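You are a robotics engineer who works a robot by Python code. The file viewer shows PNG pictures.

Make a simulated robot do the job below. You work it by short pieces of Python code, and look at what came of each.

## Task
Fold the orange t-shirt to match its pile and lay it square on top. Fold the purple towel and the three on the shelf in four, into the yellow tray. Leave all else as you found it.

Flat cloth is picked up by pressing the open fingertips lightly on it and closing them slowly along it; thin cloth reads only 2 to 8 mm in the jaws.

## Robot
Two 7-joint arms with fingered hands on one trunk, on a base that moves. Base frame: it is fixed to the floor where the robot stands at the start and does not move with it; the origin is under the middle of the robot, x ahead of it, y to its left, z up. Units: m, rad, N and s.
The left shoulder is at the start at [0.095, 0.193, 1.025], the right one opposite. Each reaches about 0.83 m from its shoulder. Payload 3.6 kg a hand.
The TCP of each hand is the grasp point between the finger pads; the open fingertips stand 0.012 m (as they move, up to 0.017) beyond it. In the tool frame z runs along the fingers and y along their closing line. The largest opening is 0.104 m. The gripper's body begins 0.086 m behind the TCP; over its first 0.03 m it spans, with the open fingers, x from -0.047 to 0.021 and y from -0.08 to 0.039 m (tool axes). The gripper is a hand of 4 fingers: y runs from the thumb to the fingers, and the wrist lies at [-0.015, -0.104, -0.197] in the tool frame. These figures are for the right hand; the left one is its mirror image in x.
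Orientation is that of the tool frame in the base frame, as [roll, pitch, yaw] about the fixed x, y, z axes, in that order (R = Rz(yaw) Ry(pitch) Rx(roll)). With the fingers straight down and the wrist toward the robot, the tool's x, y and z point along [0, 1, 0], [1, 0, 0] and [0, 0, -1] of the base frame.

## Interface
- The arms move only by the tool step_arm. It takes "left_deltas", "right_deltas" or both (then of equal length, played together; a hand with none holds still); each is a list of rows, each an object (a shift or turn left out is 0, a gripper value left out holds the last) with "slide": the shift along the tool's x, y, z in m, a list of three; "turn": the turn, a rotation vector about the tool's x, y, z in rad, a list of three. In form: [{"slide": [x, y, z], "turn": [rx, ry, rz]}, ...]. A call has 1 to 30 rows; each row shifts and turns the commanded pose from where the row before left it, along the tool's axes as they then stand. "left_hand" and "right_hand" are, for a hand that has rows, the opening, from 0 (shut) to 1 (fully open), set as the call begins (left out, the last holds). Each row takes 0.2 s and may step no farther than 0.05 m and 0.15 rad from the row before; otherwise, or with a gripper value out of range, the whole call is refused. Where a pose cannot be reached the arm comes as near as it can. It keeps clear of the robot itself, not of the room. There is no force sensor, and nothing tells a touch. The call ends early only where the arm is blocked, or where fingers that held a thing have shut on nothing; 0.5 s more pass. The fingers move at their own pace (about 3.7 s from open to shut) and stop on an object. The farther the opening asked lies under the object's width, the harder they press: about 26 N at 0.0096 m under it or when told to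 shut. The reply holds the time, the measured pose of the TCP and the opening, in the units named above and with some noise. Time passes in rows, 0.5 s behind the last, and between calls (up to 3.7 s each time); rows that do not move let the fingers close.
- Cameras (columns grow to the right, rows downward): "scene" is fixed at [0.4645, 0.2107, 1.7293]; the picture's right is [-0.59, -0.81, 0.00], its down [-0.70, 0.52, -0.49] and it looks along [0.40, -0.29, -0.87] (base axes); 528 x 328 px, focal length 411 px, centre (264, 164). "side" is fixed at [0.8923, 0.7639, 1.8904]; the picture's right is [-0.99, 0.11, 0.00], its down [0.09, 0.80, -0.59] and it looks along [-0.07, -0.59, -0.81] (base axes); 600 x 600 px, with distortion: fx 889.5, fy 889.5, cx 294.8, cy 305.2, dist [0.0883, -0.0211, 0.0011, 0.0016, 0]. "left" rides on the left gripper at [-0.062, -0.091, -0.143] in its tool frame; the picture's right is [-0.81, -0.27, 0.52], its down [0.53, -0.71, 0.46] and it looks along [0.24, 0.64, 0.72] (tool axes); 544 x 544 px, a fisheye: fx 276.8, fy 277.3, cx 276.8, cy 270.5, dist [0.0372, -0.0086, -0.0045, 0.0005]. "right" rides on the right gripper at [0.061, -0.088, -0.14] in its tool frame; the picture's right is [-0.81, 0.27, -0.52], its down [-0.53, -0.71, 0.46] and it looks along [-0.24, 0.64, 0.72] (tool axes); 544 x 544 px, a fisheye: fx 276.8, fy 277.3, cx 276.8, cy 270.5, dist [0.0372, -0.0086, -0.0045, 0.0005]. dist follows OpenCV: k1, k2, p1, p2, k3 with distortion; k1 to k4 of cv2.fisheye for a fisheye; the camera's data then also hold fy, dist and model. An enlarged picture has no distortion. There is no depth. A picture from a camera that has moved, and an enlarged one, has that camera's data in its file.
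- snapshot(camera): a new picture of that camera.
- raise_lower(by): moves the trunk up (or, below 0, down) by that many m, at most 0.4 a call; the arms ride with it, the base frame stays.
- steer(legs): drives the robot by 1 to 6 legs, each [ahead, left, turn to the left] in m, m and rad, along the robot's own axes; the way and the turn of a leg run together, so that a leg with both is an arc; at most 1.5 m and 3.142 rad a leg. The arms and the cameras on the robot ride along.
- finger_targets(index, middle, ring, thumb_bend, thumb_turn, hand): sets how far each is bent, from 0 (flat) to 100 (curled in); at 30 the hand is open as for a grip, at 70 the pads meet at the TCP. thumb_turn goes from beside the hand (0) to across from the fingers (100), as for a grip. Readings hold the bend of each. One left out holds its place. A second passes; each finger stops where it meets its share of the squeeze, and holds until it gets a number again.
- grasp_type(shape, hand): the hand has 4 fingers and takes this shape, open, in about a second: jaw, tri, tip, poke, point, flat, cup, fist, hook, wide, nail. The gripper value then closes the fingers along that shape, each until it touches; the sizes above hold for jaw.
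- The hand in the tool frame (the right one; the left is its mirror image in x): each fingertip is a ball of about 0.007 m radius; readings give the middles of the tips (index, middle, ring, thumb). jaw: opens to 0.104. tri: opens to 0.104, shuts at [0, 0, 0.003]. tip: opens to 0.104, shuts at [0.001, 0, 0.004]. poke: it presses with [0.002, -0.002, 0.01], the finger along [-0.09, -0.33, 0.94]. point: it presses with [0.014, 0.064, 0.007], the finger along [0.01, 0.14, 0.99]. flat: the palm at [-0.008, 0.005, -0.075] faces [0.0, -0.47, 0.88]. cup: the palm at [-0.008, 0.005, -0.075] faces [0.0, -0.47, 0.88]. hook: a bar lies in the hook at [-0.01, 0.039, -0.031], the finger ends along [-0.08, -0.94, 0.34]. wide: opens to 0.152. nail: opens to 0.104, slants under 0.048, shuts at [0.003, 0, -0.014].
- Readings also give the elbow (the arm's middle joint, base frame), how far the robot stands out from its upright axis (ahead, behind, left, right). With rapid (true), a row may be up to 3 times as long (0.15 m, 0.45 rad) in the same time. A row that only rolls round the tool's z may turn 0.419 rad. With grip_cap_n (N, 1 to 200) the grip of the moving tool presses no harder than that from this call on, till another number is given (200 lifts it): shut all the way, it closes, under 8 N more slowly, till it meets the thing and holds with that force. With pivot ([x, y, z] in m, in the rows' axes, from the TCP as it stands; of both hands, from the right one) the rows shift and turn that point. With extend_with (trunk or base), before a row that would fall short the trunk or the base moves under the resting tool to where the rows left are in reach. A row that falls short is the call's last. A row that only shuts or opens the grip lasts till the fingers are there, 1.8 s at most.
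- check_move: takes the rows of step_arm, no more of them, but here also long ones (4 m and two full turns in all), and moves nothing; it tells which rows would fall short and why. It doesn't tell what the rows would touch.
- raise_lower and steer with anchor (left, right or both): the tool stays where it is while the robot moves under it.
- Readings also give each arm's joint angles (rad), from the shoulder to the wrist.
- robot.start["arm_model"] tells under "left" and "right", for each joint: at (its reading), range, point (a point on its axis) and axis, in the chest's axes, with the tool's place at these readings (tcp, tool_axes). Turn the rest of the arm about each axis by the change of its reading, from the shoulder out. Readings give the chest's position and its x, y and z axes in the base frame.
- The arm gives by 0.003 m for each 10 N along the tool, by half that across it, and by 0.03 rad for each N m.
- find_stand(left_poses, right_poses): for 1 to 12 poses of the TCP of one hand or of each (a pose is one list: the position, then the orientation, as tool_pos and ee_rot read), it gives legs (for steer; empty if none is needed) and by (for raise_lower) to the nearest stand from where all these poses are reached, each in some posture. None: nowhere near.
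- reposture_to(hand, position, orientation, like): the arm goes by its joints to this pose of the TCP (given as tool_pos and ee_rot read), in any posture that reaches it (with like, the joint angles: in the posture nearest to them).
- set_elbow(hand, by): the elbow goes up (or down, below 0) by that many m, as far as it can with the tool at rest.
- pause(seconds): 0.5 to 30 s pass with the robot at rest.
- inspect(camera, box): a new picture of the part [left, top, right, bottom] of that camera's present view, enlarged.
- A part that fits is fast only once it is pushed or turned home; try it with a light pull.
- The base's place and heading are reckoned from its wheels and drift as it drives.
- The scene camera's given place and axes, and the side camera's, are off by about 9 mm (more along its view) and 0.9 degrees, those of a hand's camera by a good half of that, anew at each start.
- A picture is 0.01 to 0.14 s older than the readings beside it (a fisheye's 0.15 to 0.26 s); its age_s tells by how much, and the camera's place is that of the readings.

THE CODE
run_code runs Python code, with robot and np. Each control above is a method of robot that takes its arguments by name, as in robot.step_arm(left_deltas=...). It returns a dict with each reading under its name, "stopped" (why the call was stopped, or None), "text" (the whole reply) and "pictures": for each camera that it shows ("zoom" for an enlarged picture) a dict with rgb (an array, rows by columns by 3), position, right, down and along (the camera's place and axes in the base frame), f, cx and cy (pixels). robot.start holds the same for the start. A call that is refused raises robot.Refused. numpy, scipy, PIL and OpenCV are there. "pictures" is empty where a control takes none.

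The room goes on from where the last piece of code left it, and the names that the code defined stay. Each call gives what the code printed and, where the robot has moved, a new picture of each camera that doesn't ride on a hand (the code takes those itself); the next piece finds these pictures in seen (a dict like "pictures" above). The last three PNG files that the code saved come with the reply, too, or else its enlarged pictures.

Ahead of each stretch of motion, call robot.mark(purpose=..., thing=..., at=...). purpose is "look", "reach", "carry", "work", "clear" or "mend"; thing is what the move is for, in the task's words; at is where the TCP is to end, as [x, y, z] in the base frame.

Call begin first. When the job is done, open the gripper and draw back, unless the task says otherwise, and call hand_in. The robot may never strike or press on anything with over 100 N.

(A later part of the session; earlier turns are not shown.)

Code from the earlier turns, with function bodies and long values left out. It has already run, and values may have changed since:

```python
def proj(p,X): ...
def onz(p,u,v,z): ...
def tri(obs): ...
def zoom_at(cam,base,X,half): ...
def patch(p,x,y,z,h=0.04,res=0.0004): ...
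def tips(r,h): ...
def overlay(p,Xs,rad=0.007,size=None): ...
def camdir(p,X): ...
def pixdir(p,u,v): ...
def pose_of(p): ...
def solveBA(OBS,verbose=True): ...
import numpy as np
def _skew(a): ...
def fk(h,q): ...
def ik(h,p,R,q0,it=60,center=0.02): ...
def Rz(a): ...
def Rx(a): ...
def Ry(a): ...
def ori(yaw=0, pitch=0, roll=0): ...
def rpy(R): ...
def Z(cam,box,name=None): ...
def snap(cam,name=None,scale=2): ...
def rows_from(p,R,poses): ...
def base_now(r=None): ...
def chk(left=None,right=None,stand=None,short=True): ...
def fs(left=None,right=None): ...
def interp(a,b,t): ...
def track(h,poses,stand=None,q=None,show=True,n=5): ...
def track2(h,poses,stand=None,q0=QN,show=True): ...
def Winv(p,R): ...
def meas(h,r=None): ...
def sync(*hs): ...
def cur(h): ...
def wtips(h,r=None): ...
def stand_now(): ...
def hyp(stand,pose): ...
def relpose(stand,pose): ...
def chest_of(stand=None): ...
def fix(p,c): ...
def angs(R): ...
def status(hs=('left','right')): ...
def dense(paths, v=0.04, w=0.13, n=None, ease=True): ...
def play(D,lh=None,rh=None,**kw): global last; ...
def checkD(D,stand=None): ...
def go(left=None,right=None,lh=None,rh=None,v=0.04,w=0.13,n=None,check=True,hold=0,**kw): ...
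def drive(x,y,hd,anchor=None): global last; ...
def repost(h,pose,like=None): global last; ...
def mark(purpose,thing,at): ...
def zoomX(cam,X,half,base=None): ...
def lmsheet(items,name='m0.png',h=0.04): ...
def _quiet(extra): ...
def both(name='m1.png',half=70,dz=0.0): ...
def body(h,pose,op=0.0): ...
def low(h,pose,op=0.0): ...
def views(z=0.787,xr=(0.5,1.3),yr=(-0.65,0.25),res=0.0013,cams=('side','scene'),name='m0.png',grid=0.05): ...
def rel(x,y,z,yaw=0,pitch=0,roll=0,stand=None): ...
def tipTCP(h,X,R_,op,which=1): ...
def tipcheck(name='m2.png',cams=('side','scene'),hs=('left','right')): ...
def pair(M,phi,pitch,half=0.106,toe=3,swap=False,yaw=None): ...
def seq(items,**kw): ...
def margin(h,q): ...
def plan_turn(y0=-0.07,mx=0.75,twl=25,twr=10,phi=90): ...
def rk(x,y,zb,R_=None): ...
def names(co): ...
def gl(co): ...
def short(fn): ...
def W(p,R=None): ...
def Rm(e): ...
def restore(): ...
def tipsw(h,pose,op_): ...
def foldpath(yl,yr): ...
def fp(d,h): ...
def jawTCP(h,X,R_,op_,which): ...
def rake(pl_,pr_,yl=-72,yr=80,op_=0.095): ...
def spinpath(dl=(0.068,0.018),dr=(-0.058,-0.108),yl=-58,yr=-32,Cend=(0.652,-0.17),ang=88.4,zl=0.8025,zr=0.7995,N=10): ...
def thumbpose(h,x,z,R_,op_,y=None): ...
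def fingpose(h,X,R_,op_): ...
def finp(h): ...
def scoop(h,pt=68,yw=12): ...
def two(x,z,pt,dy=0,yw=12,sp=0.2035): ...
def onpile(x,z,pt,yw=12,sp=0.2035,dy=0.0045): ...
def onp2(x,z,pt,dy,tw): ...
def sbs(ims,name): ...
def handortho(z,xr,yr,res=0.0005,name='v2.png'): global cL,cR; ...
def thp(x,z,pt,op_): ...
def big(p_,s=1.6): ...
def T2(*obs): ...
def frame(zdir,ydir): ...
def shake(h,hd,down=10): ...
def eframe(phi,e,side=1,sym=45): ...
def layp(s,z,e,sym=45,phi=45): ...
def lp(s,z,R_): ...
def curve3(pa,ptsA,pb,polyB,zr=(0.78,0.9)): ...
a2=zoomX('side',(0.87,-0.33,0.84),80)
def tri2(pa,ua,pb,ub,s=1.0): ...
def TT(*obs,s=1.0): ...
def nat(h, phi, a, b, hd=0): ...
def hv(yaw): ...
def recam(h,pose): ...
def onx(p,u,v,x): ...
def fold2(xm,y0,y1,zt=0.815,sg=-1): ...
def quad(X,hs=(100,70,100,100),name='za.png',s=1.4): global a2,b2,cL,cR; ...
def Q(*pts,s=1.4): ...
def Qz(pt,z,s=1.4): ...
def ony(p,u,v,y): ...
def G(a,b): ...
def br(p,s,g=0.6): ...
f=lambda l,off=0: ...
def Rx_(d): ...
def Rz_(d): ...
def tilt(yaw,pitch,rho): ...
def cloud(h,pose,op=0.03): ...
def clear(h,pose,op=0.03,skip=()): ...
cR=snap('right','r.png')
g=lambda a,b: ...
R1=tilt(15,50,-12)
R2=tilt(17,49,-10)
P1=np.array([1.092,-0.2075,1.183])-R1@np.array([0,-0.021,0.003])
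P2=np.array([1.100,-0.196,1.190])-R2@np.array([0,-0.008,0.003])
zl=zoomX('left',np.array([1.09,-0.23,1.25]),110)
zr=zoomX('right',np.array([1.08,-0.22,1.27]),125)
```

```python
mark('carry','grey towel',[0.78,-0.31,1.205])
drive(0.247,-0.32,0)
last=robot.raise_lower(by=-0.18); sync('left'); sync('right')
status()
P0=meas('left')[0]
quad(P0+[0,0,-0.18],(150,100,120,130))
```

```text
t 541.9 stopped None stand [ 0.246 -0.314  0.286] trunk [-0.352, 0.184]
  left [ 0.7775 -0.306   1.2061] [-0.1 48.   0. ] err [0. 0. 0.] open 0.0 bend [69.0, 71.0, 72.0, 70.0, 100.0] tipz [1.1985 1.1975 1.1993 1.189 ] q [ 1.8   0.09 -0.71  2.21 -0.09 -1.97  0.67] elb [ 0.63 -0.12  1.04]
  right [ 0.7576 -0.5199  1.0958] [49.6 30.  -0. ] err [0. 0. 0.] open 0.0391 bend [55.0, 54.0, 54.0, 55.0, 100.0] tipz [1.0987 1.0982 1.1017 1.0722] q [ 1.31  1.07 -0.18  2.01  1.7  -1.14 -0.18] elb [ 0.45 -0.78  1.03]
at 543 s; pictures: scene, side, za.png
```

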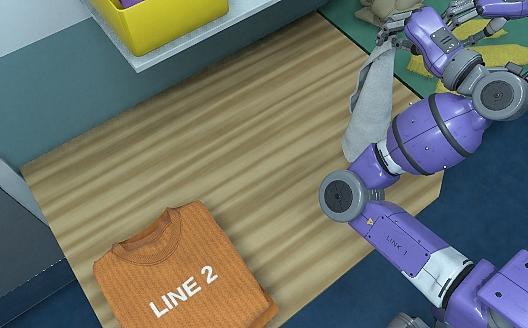

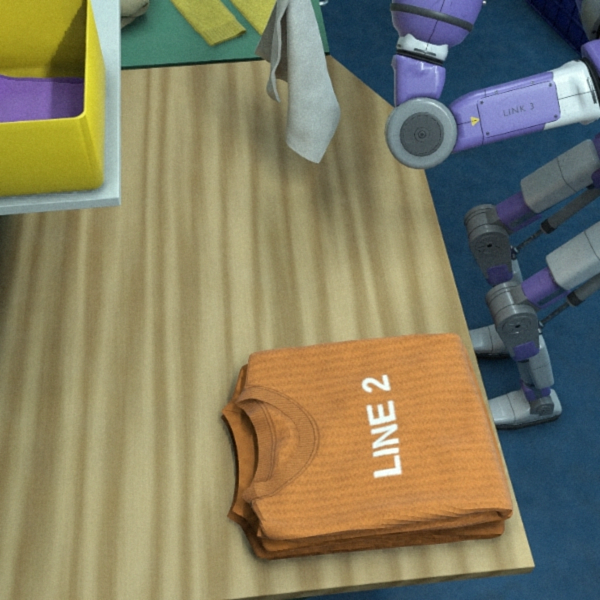

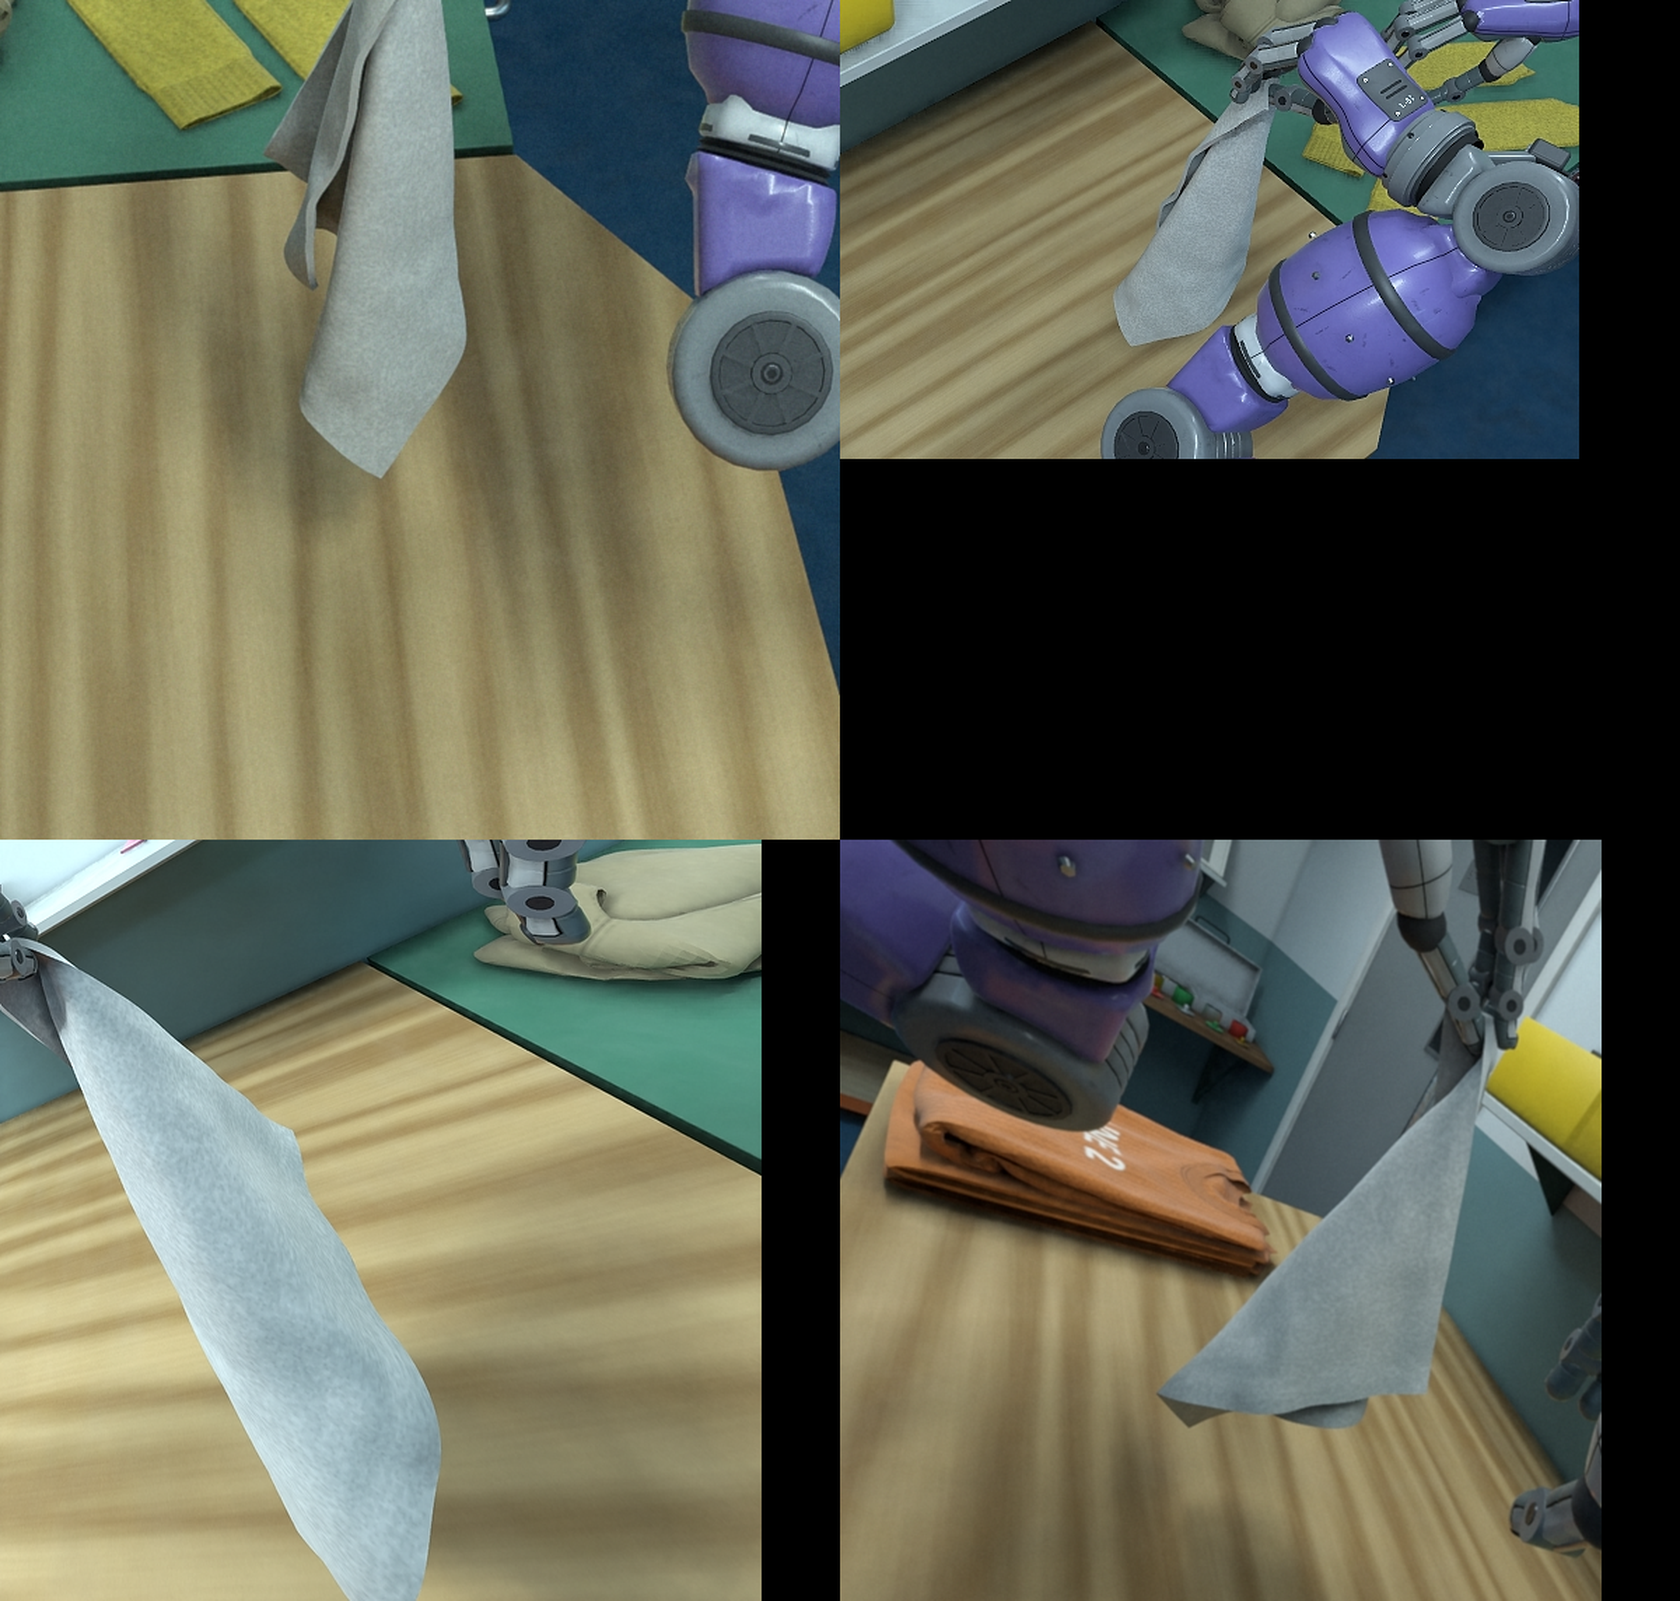

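```python
B_=Q((265,155),(1427,1393),(292,1130))
print('rel',B_-P0,np.linalg.norm(B_-P0))
T_=Q((381,478),(1130,345),(1190,1427))
print('tip',T_-P0,np.linalg.norm(T_-P0))
O_=Q((315,288),(1157,225),(1355,1424))
print('other',O_-P0,np.linalg.norm(O_-P0))
S_=Q((466,340),(1157,1394),(440,1440)); print('spine low',S_-P0)
quad(B_,(45,30,40,45),name='zb.png')
zl=zoomX('left',P0,60); zr=zoomX('right',P0+[0,0,-0.02],40); z2=zoomX('scene',P0+[0,0,-0.02],30)
sbs([big(zl,1.1),big(zr,1.1),big(z2,1.3)],'za.png')
```

```text
(array([ 0.8493, -0.3682,  0.986 ]), array([10.2,  9.5,  4.1]))
rel [ 0.0718 -0.0622 -0.2201] 0.23972502998226947
(array([ 0.7861, -0.256 ,  0.8388]), array([20.3, 11.2, 31.2]))
tip [ 0.0086  0.05   -0.3673] 0.3707873379715116
(array([ 0.8408, -0.3294,  0.9272]), array([ 5. , 18.1, 14.1]))
other [ 0.0633 -0.0234 -0.2789] 0.28694888046479633
(array([ 0.7388, -0.3244,  0.909 ]), array([21.5, 37.3, 35.7]))
spine low [-0.0387 -0.0184 -0.2971]
at 549 s; pictures: zb.png, za.png
```

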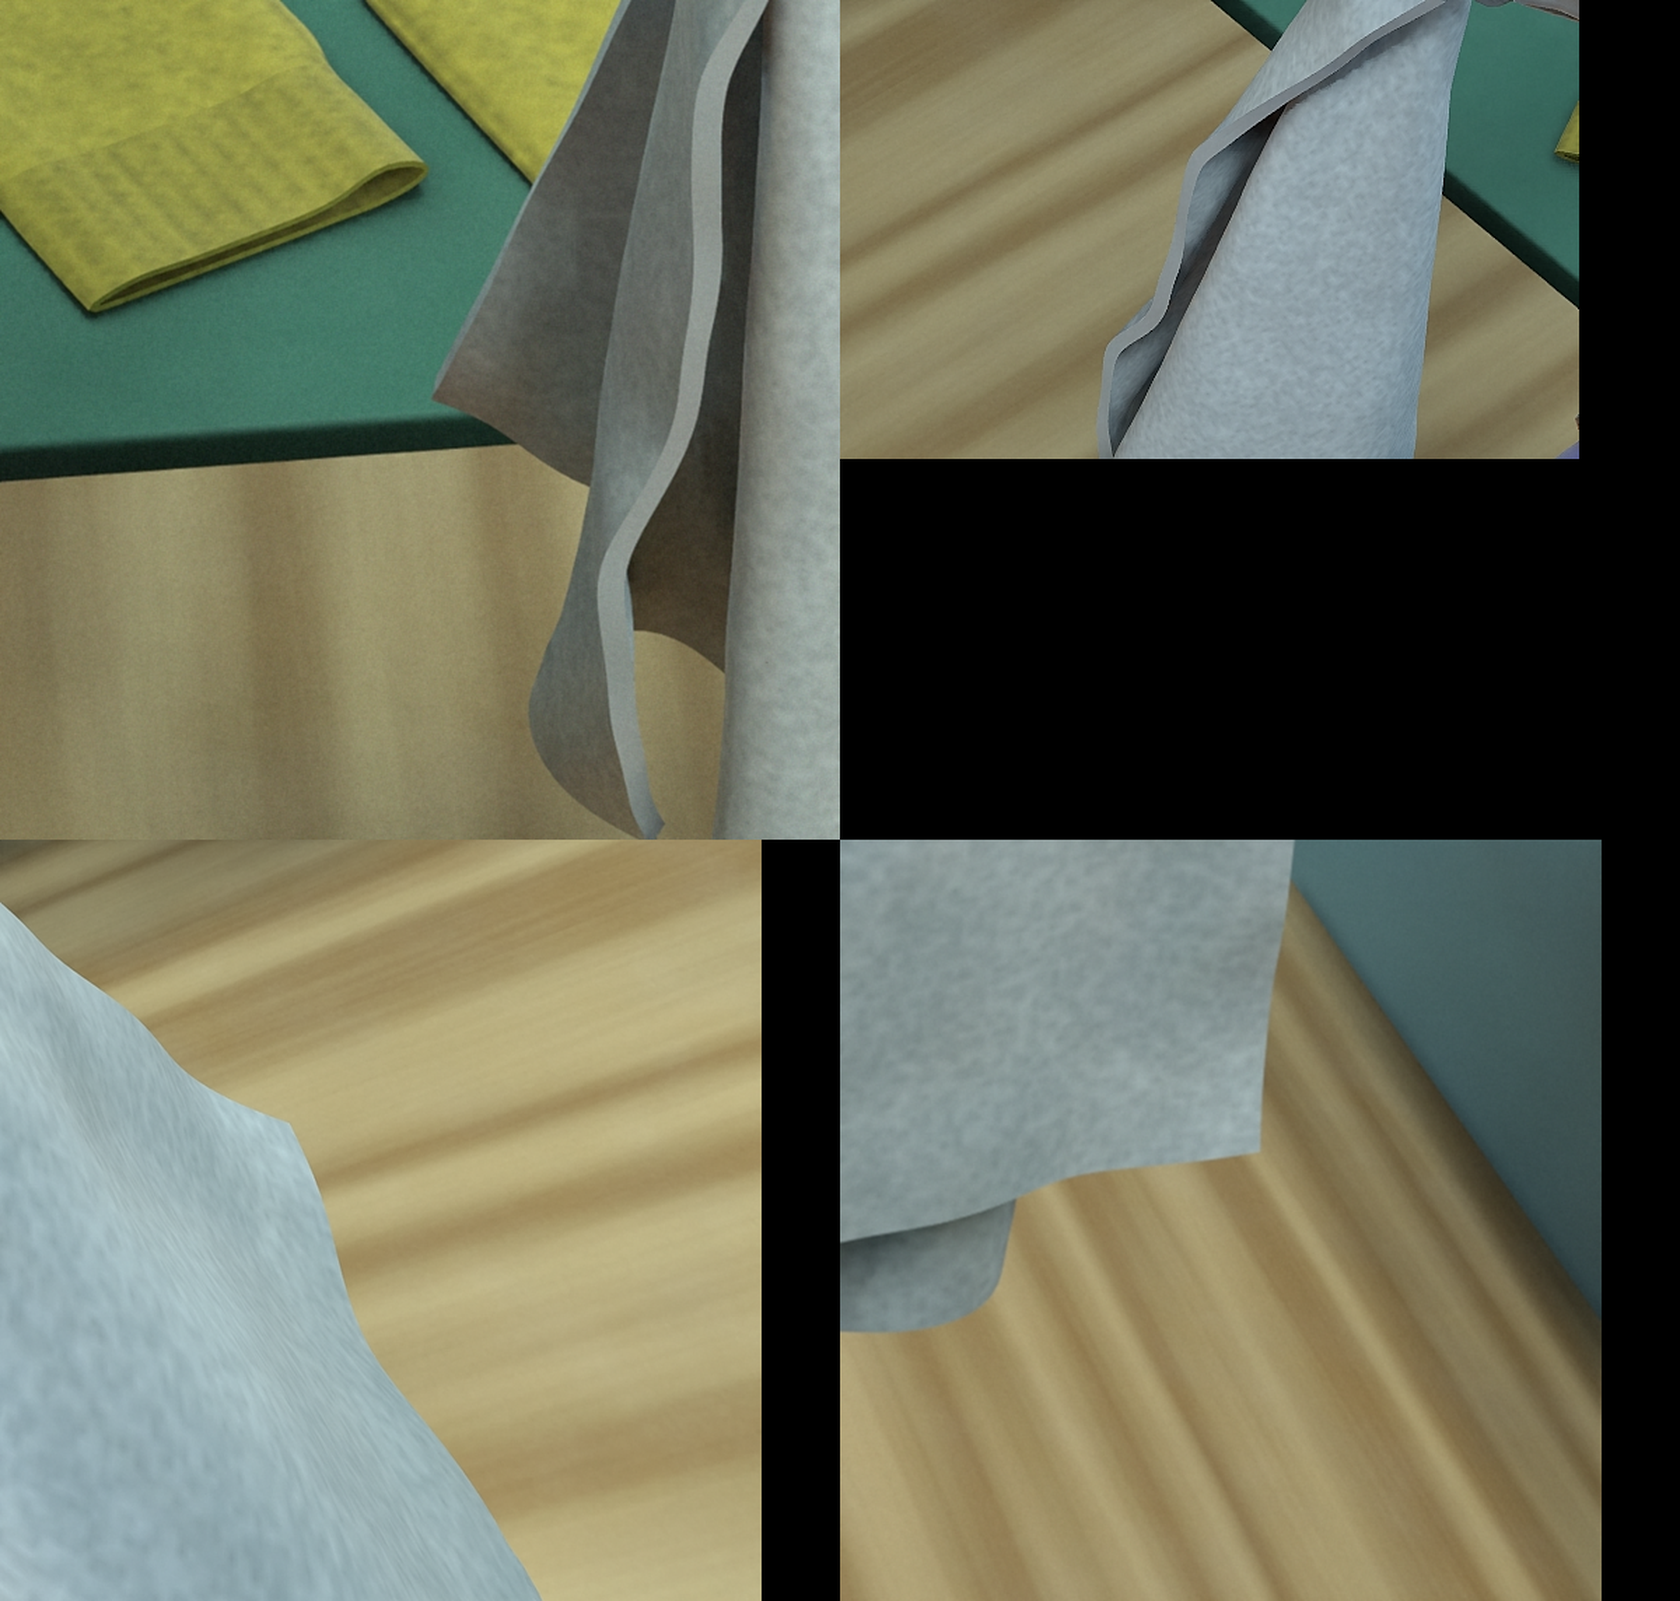

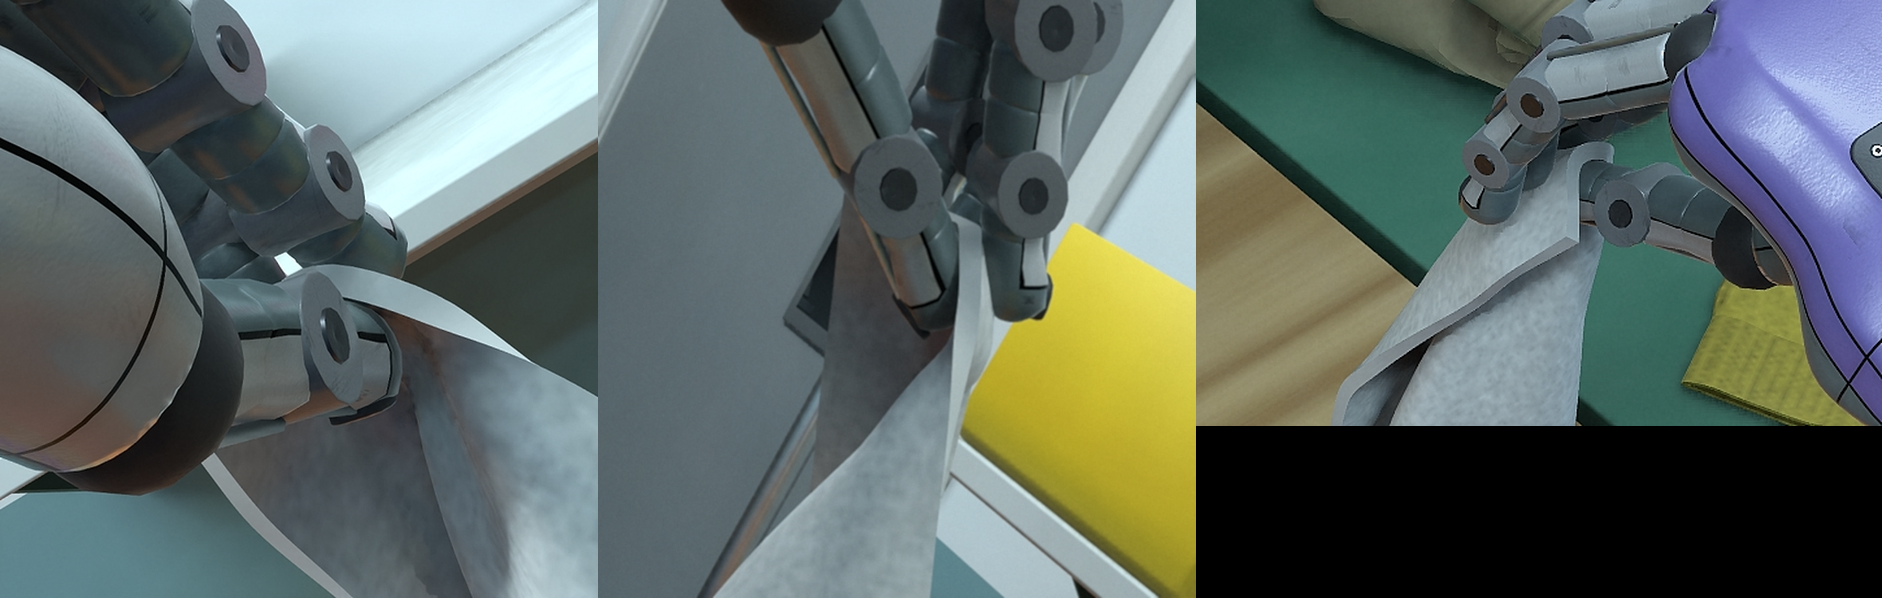

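```python
B_=Q((434,399),(290,1124),(1260,1152)); print('rel',B_-P0,np.linalg.norm(B_-P0))
s2=lambda l,ox,oy:[(u/1.4-ox,v/1.4-oy) for u,v in l]
print('edge up'); c=curve3(cR,s2([(1263,1100),(1270,1020),(1281,930),(1293,850)],600,600),a2,s2([(434,399),(470,300),(530,190),(580,90),(625,0)],0,0),zr=(0.95,1.15))
print('bottom edge'); c=curve3(cR,s2([(1200,1162),(1130,1168),(1060,1181),(1000,1204)],600,600),a2,s2([(434,399),(480,420),(530,455),(588,487),(640,520)],0,0),zr=(0.9,1.05))
print('other fold',Q((530,715),(998,1290)))
print('other corner',Q((660,830),(1112,455)))
```

```text
(array([ 0.8477, -0.3652,  0.9944]), array([1.6, 2.4, 2.5]))
rel [ 0.0702 -0.0592 -0.2117] 0.23075868347691708
edge up
(302.1428571428572, 185.71428571428578) [ 0.8448 -0.361   1.0055] 0.3
(307.1428571428572, 128.57142857142867) [ 0.8435 -0.3527  1.0165] 0.5
(315.0000000000001, 64.28571428571433) [ 0.8404 -0.3459  1.0305] 0.1
(323.57142857142867, 7.142857142857224) [ 0.8318 -0.347   1.0465] 0.0
bottom edge
(257.1428571428572, 230.0) [ 0.8406 -0.3611  0.9905] 0.0
(207.14285714285722, 234.28571428571433) [ 0.8313 -0.3576  0.9845] 0.2
(157.14285714285722, 243.57142857142867) [ 0.8216 -0.3558  0.9785] 1.6
(114.28571428571433, 260.0) [ 0.8142 -0.355   0.9715] 5.3
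(array([ 0.8348, -0.3437,  0.9419]), array([0.6, 0.6]))
other fold [ 0.8348 -0.3437  0.9419]
(array([ 0.8182, -0.3069,  0.9513]), array([3.4, 3.4]))
other corner [ 0.8182 -0.3069  0.9513]
at 549 s; pictures: none, as the robot has not moved
```

```python
def cornerframe(h,e,d,phi):
    e=np.array(e,float);d=np.array(d,float);e/=np.linalg.norm(e);d/=np.linalg.norm(d)
    nt=np.cross(e,d)*(1 if h=='right' else -1); nt/=np.linalg.norm(nt)
    b=(e+d)/np.linalg.norm(e+d); c=np.cross(nt,b); 
    if c@e<0: c=-c
    a=np.radians(phi-45); z=np.cos(a)*b+np.sin(a)*c; y=-nt
    return np.column_stack([np.cross(y,z),y,z]),b,c
D_=-55; Rr_=Rz_(D_)
e_=Rr_@np.array([-0.3,0.36,0.88]); d_=Rr_@np.array([-0.80,0.33,-0.50])
Rc,b_,c_=cornerframe('right',e_,d_,15)
PL=np.array([0.78,-0.20,1.205]); Bn=PL+Rr_@(B_-P0)
print(Bn,np.round(angs(Rc)),np.round(Rc,2))
L=[(PL,ori(D_,48,0))]
Rr=[(Bn-0.10*Rc[:,2]-0.005*Rc[:,1],Rc)]
print(Rr[0][0]); print(chk(L+L,Rr+[(Bn+0.015*b_,Rc)]))
L3=L+[(np.array([0.74,-0.165,1.15]),ori(-25,25,0)),(np.array([0.70,-0.14,1.075]),ori(0,5,0))]
R3=[(Bn+0.015*b_,Rc),(np.array([0.74,-0.345,1.045]),ori(0,5,40)),(np.array([0.70,-0.355,1.075]),ori(0,5,8))]
print(chk(L+L3,Rr+R3)); track2('right',Rr+R3,None,np.array([1.31,1.07,-0.18,2.01,1.7,-1.14,-0.18]))
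```

```text
[ 0.77177126 -0.2914602   0.9933    ] [  6. -11.  77.] [[ 0.16  0.98 -0.15]
 [ 0.25  0.11  0.96]
 [ 0.96 -0.19 -0.23]]
[ 0.78167468 -0.38827461  1.01683492]
every row is in reach
every row is in reach
right [ 0.78 -0.39  1.02] err 0.000 [ 1.15  0.79 -0.41  1.92  1.59 -0.9   1.08] elbow [ 0.48 -0.72  0.94] wrist [ 0.71 -0.59  1.07]
right [ 0.77 -0.28  1.  ] err 0.000 [ 1.22  0.58 -0.63  1.98  1.19 -0.83  1.38] elbow [ 0.51 -0.67  0.92] wrist [ 0.7  -0.48  1.05]
right [ 0.74 -0.34  1.04] err 0.000 [ 1.62  0.79 -0.76  2.28  1.   -1.32  1.47] elbow [ 0.54 -0.72  1.02] wrist [ 0.62 -0.48  1.18]
right [ 0.7  -0.36  1.08] err 0.000 [ 2.23  0.62 -1.15  2.26  1.2  -1.79  1.55] elbow [ 0.59 -0.67  1.16] wrist [ 0.58 -0.4   1.26]
at 551 s; pictures: scene, side
```

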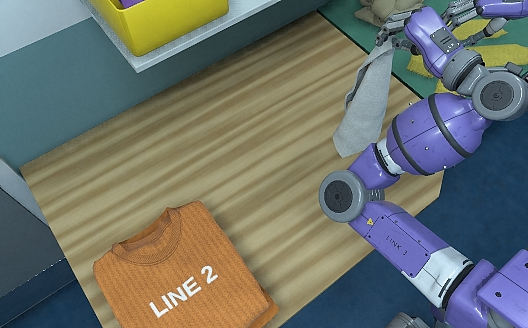

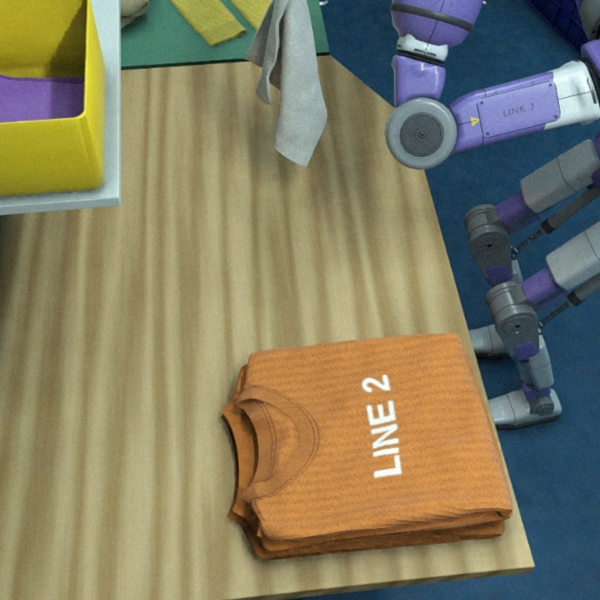

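```python
mark('reach','grey towel',list(Rr[0][0]))
ok=go(left=L,right=Rr,rh=0.29,v=0.02,w=0.085,hold=8)
status()
quad(Bn,(60,40,50,70))
```

```text
t 557.0 stopped None stand [ 0.246 -0.314  0.286] trunk [-0.352, 0.184]
  left [ 0.7801 -0.1995  1.2035] [-54.4  48.   -0.1] err [ 0.1  0.5 -1.5] open 0.0 bend [68.0, 71.0, 72.0, 70.0, 100.0] tipz [1.1961 1.1949 1.1967 1.1866] q [ 1.52  0.48  0.01  1.95  1.39 -1.38 -0.11] elb [0.57 0.02 0.99]
  right [ 0.7817 -0.3878  1.0166] [  6.6 -10.8  76.8] err [ 0.   0.5 -0.2] open 0.0308 bend [59.0, 58.0, 58.0, 59.0, 100.0] tipz [1.0109 0.9939 0.9792 1.0137] q [ 1.15  0.79 -0.41  1.91  1.6  -0.89  1.06] elb [ 0.48 -0.72  0.95]
at 558 s; pictures: scene, side, za.png
```

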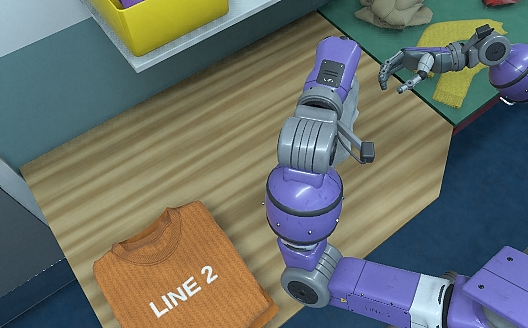

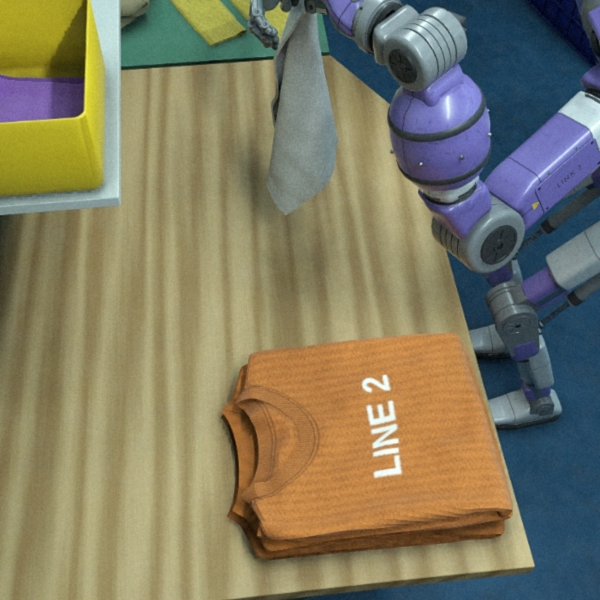

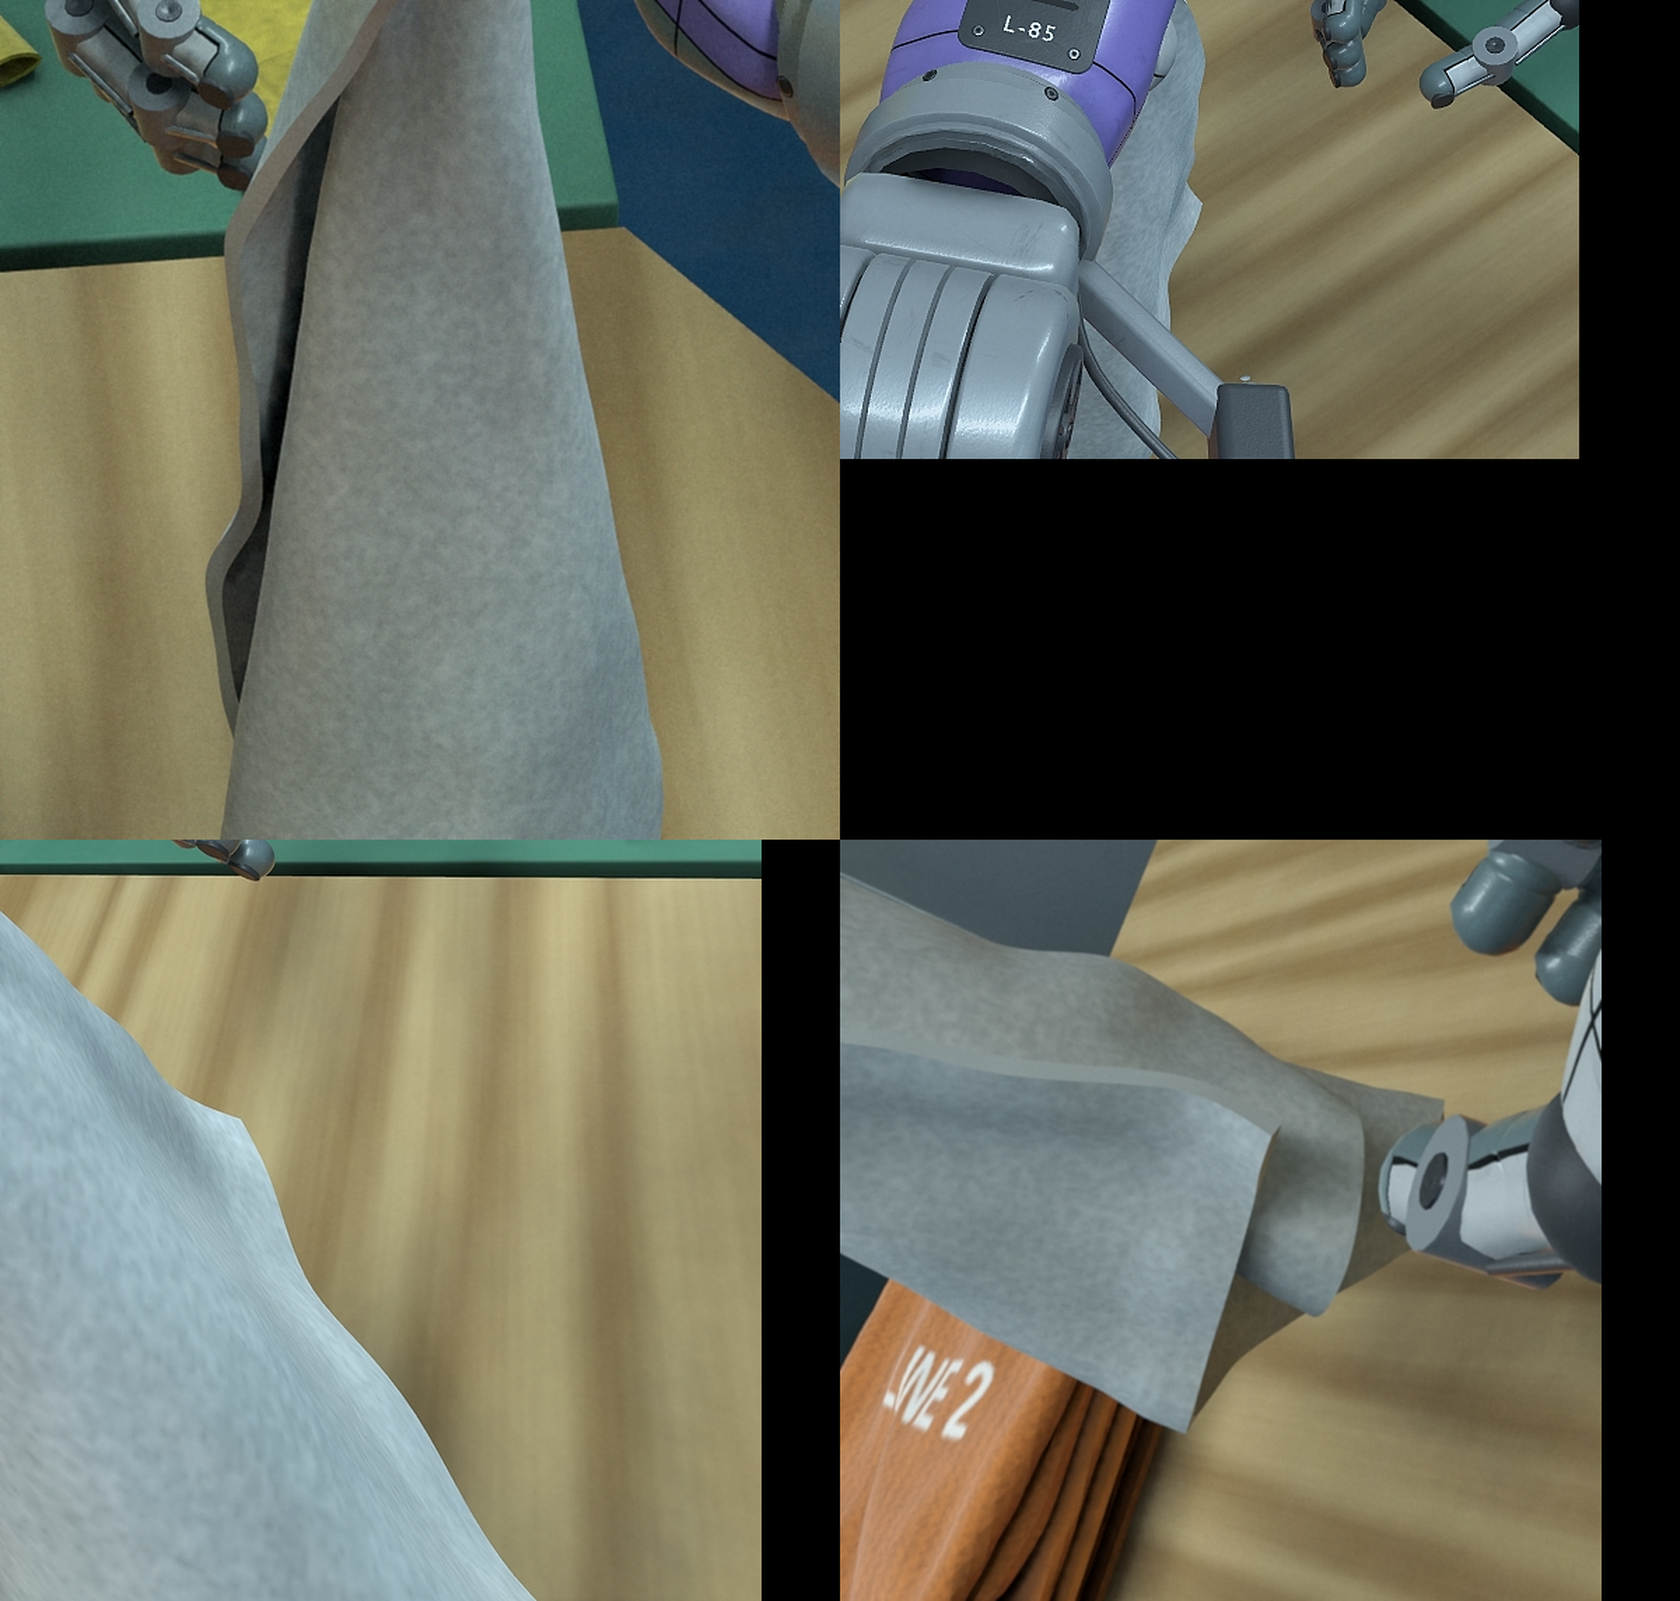

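```python
Q((1201,205),(241,1119),(1276,1130))
quad(Bn,(60,30,35,50))
```

```text
(array([ 0.7823, -0.2932,  0.9939]), array([2.2, 2.1, 1. ]))
at 562 s; pictures: za.png
```

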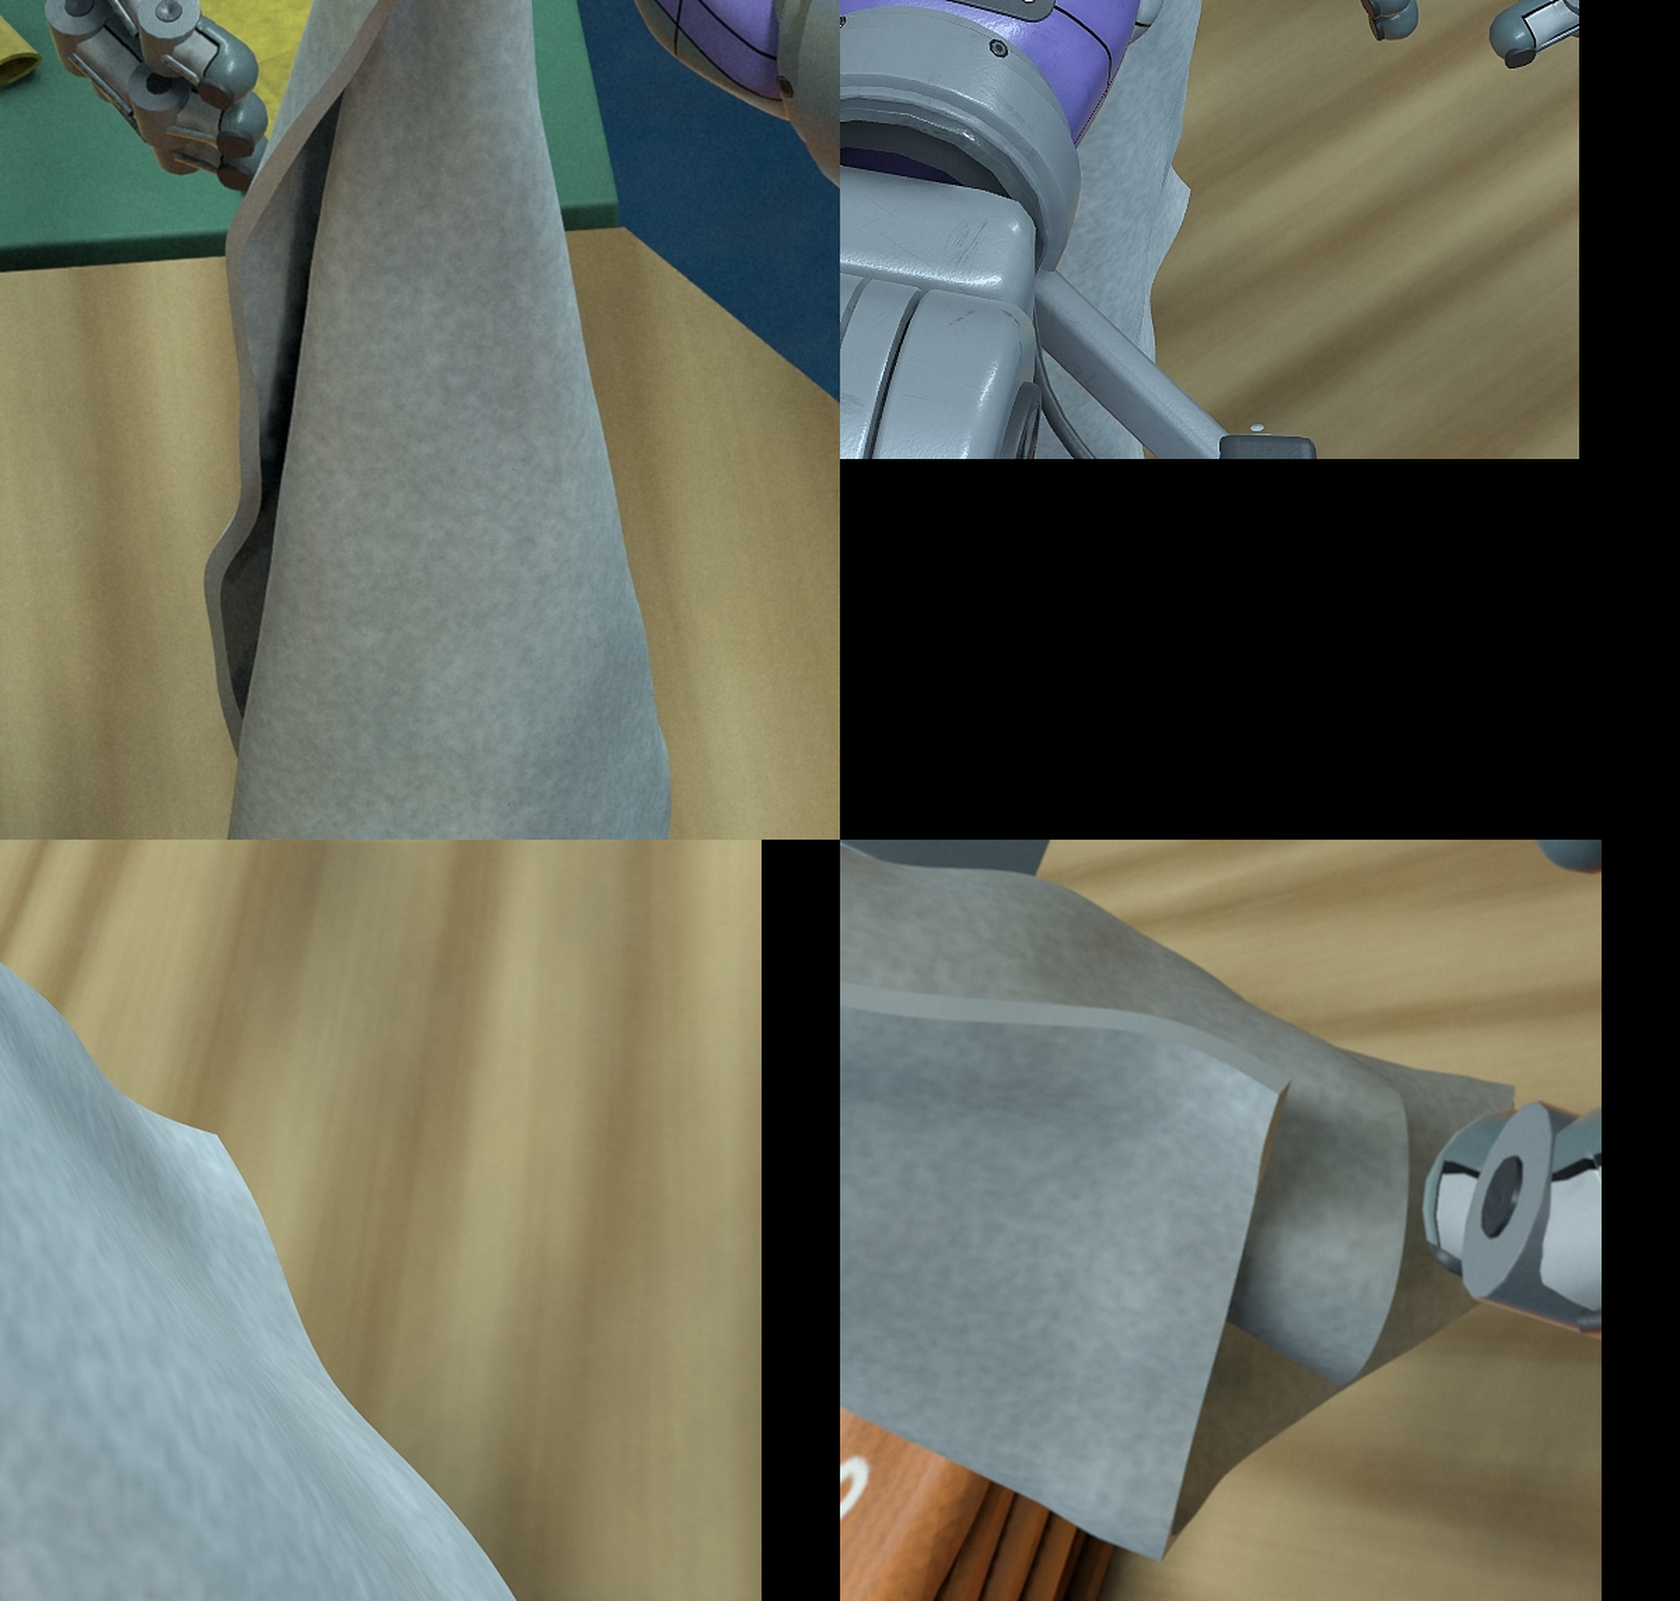

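```python
B2=Q((1189,189),(217,1134),(1285,1089))
X=B2+0.02*b_; Pg=X-Rc@np.array([0,0.001,0.003])
print(Pg)
mark('reach','grey towel',list(Pg))
ok=go(right=[(Pg-0.04*Rc[:,2],Rc),(Pg,Rc)],v=0.015)
status(['right'])
quad(Pg,(60,30,45,55))
```

```text
(array([ 0.7869, -0.2935,  0.9943]), array([1.7, 1.9, 0.5]))
[ 0.78540161 -0.27733062  1.00081022]
t 564.1 stopped None stand [ 0.246 -0.314  0.286] trunk [-0.352, 0.184]
  right [ 0.7847 -0.2762  1.001 ] [  6.6 -10.8  76.8] err [-0.7  1.1  0.2] open 0.0308 bend [59.0, 58.0, 58.0, 59.0, 100.0] tipz [0.9953 0.9783 0.9636 0.9981] q [ 1.25  0.56 -0.63  1.92  1.23 -0.83  1.33] elb [ 0.52 -0.66  0.92]
at 565 s; pictures: scene, side, za.png
```

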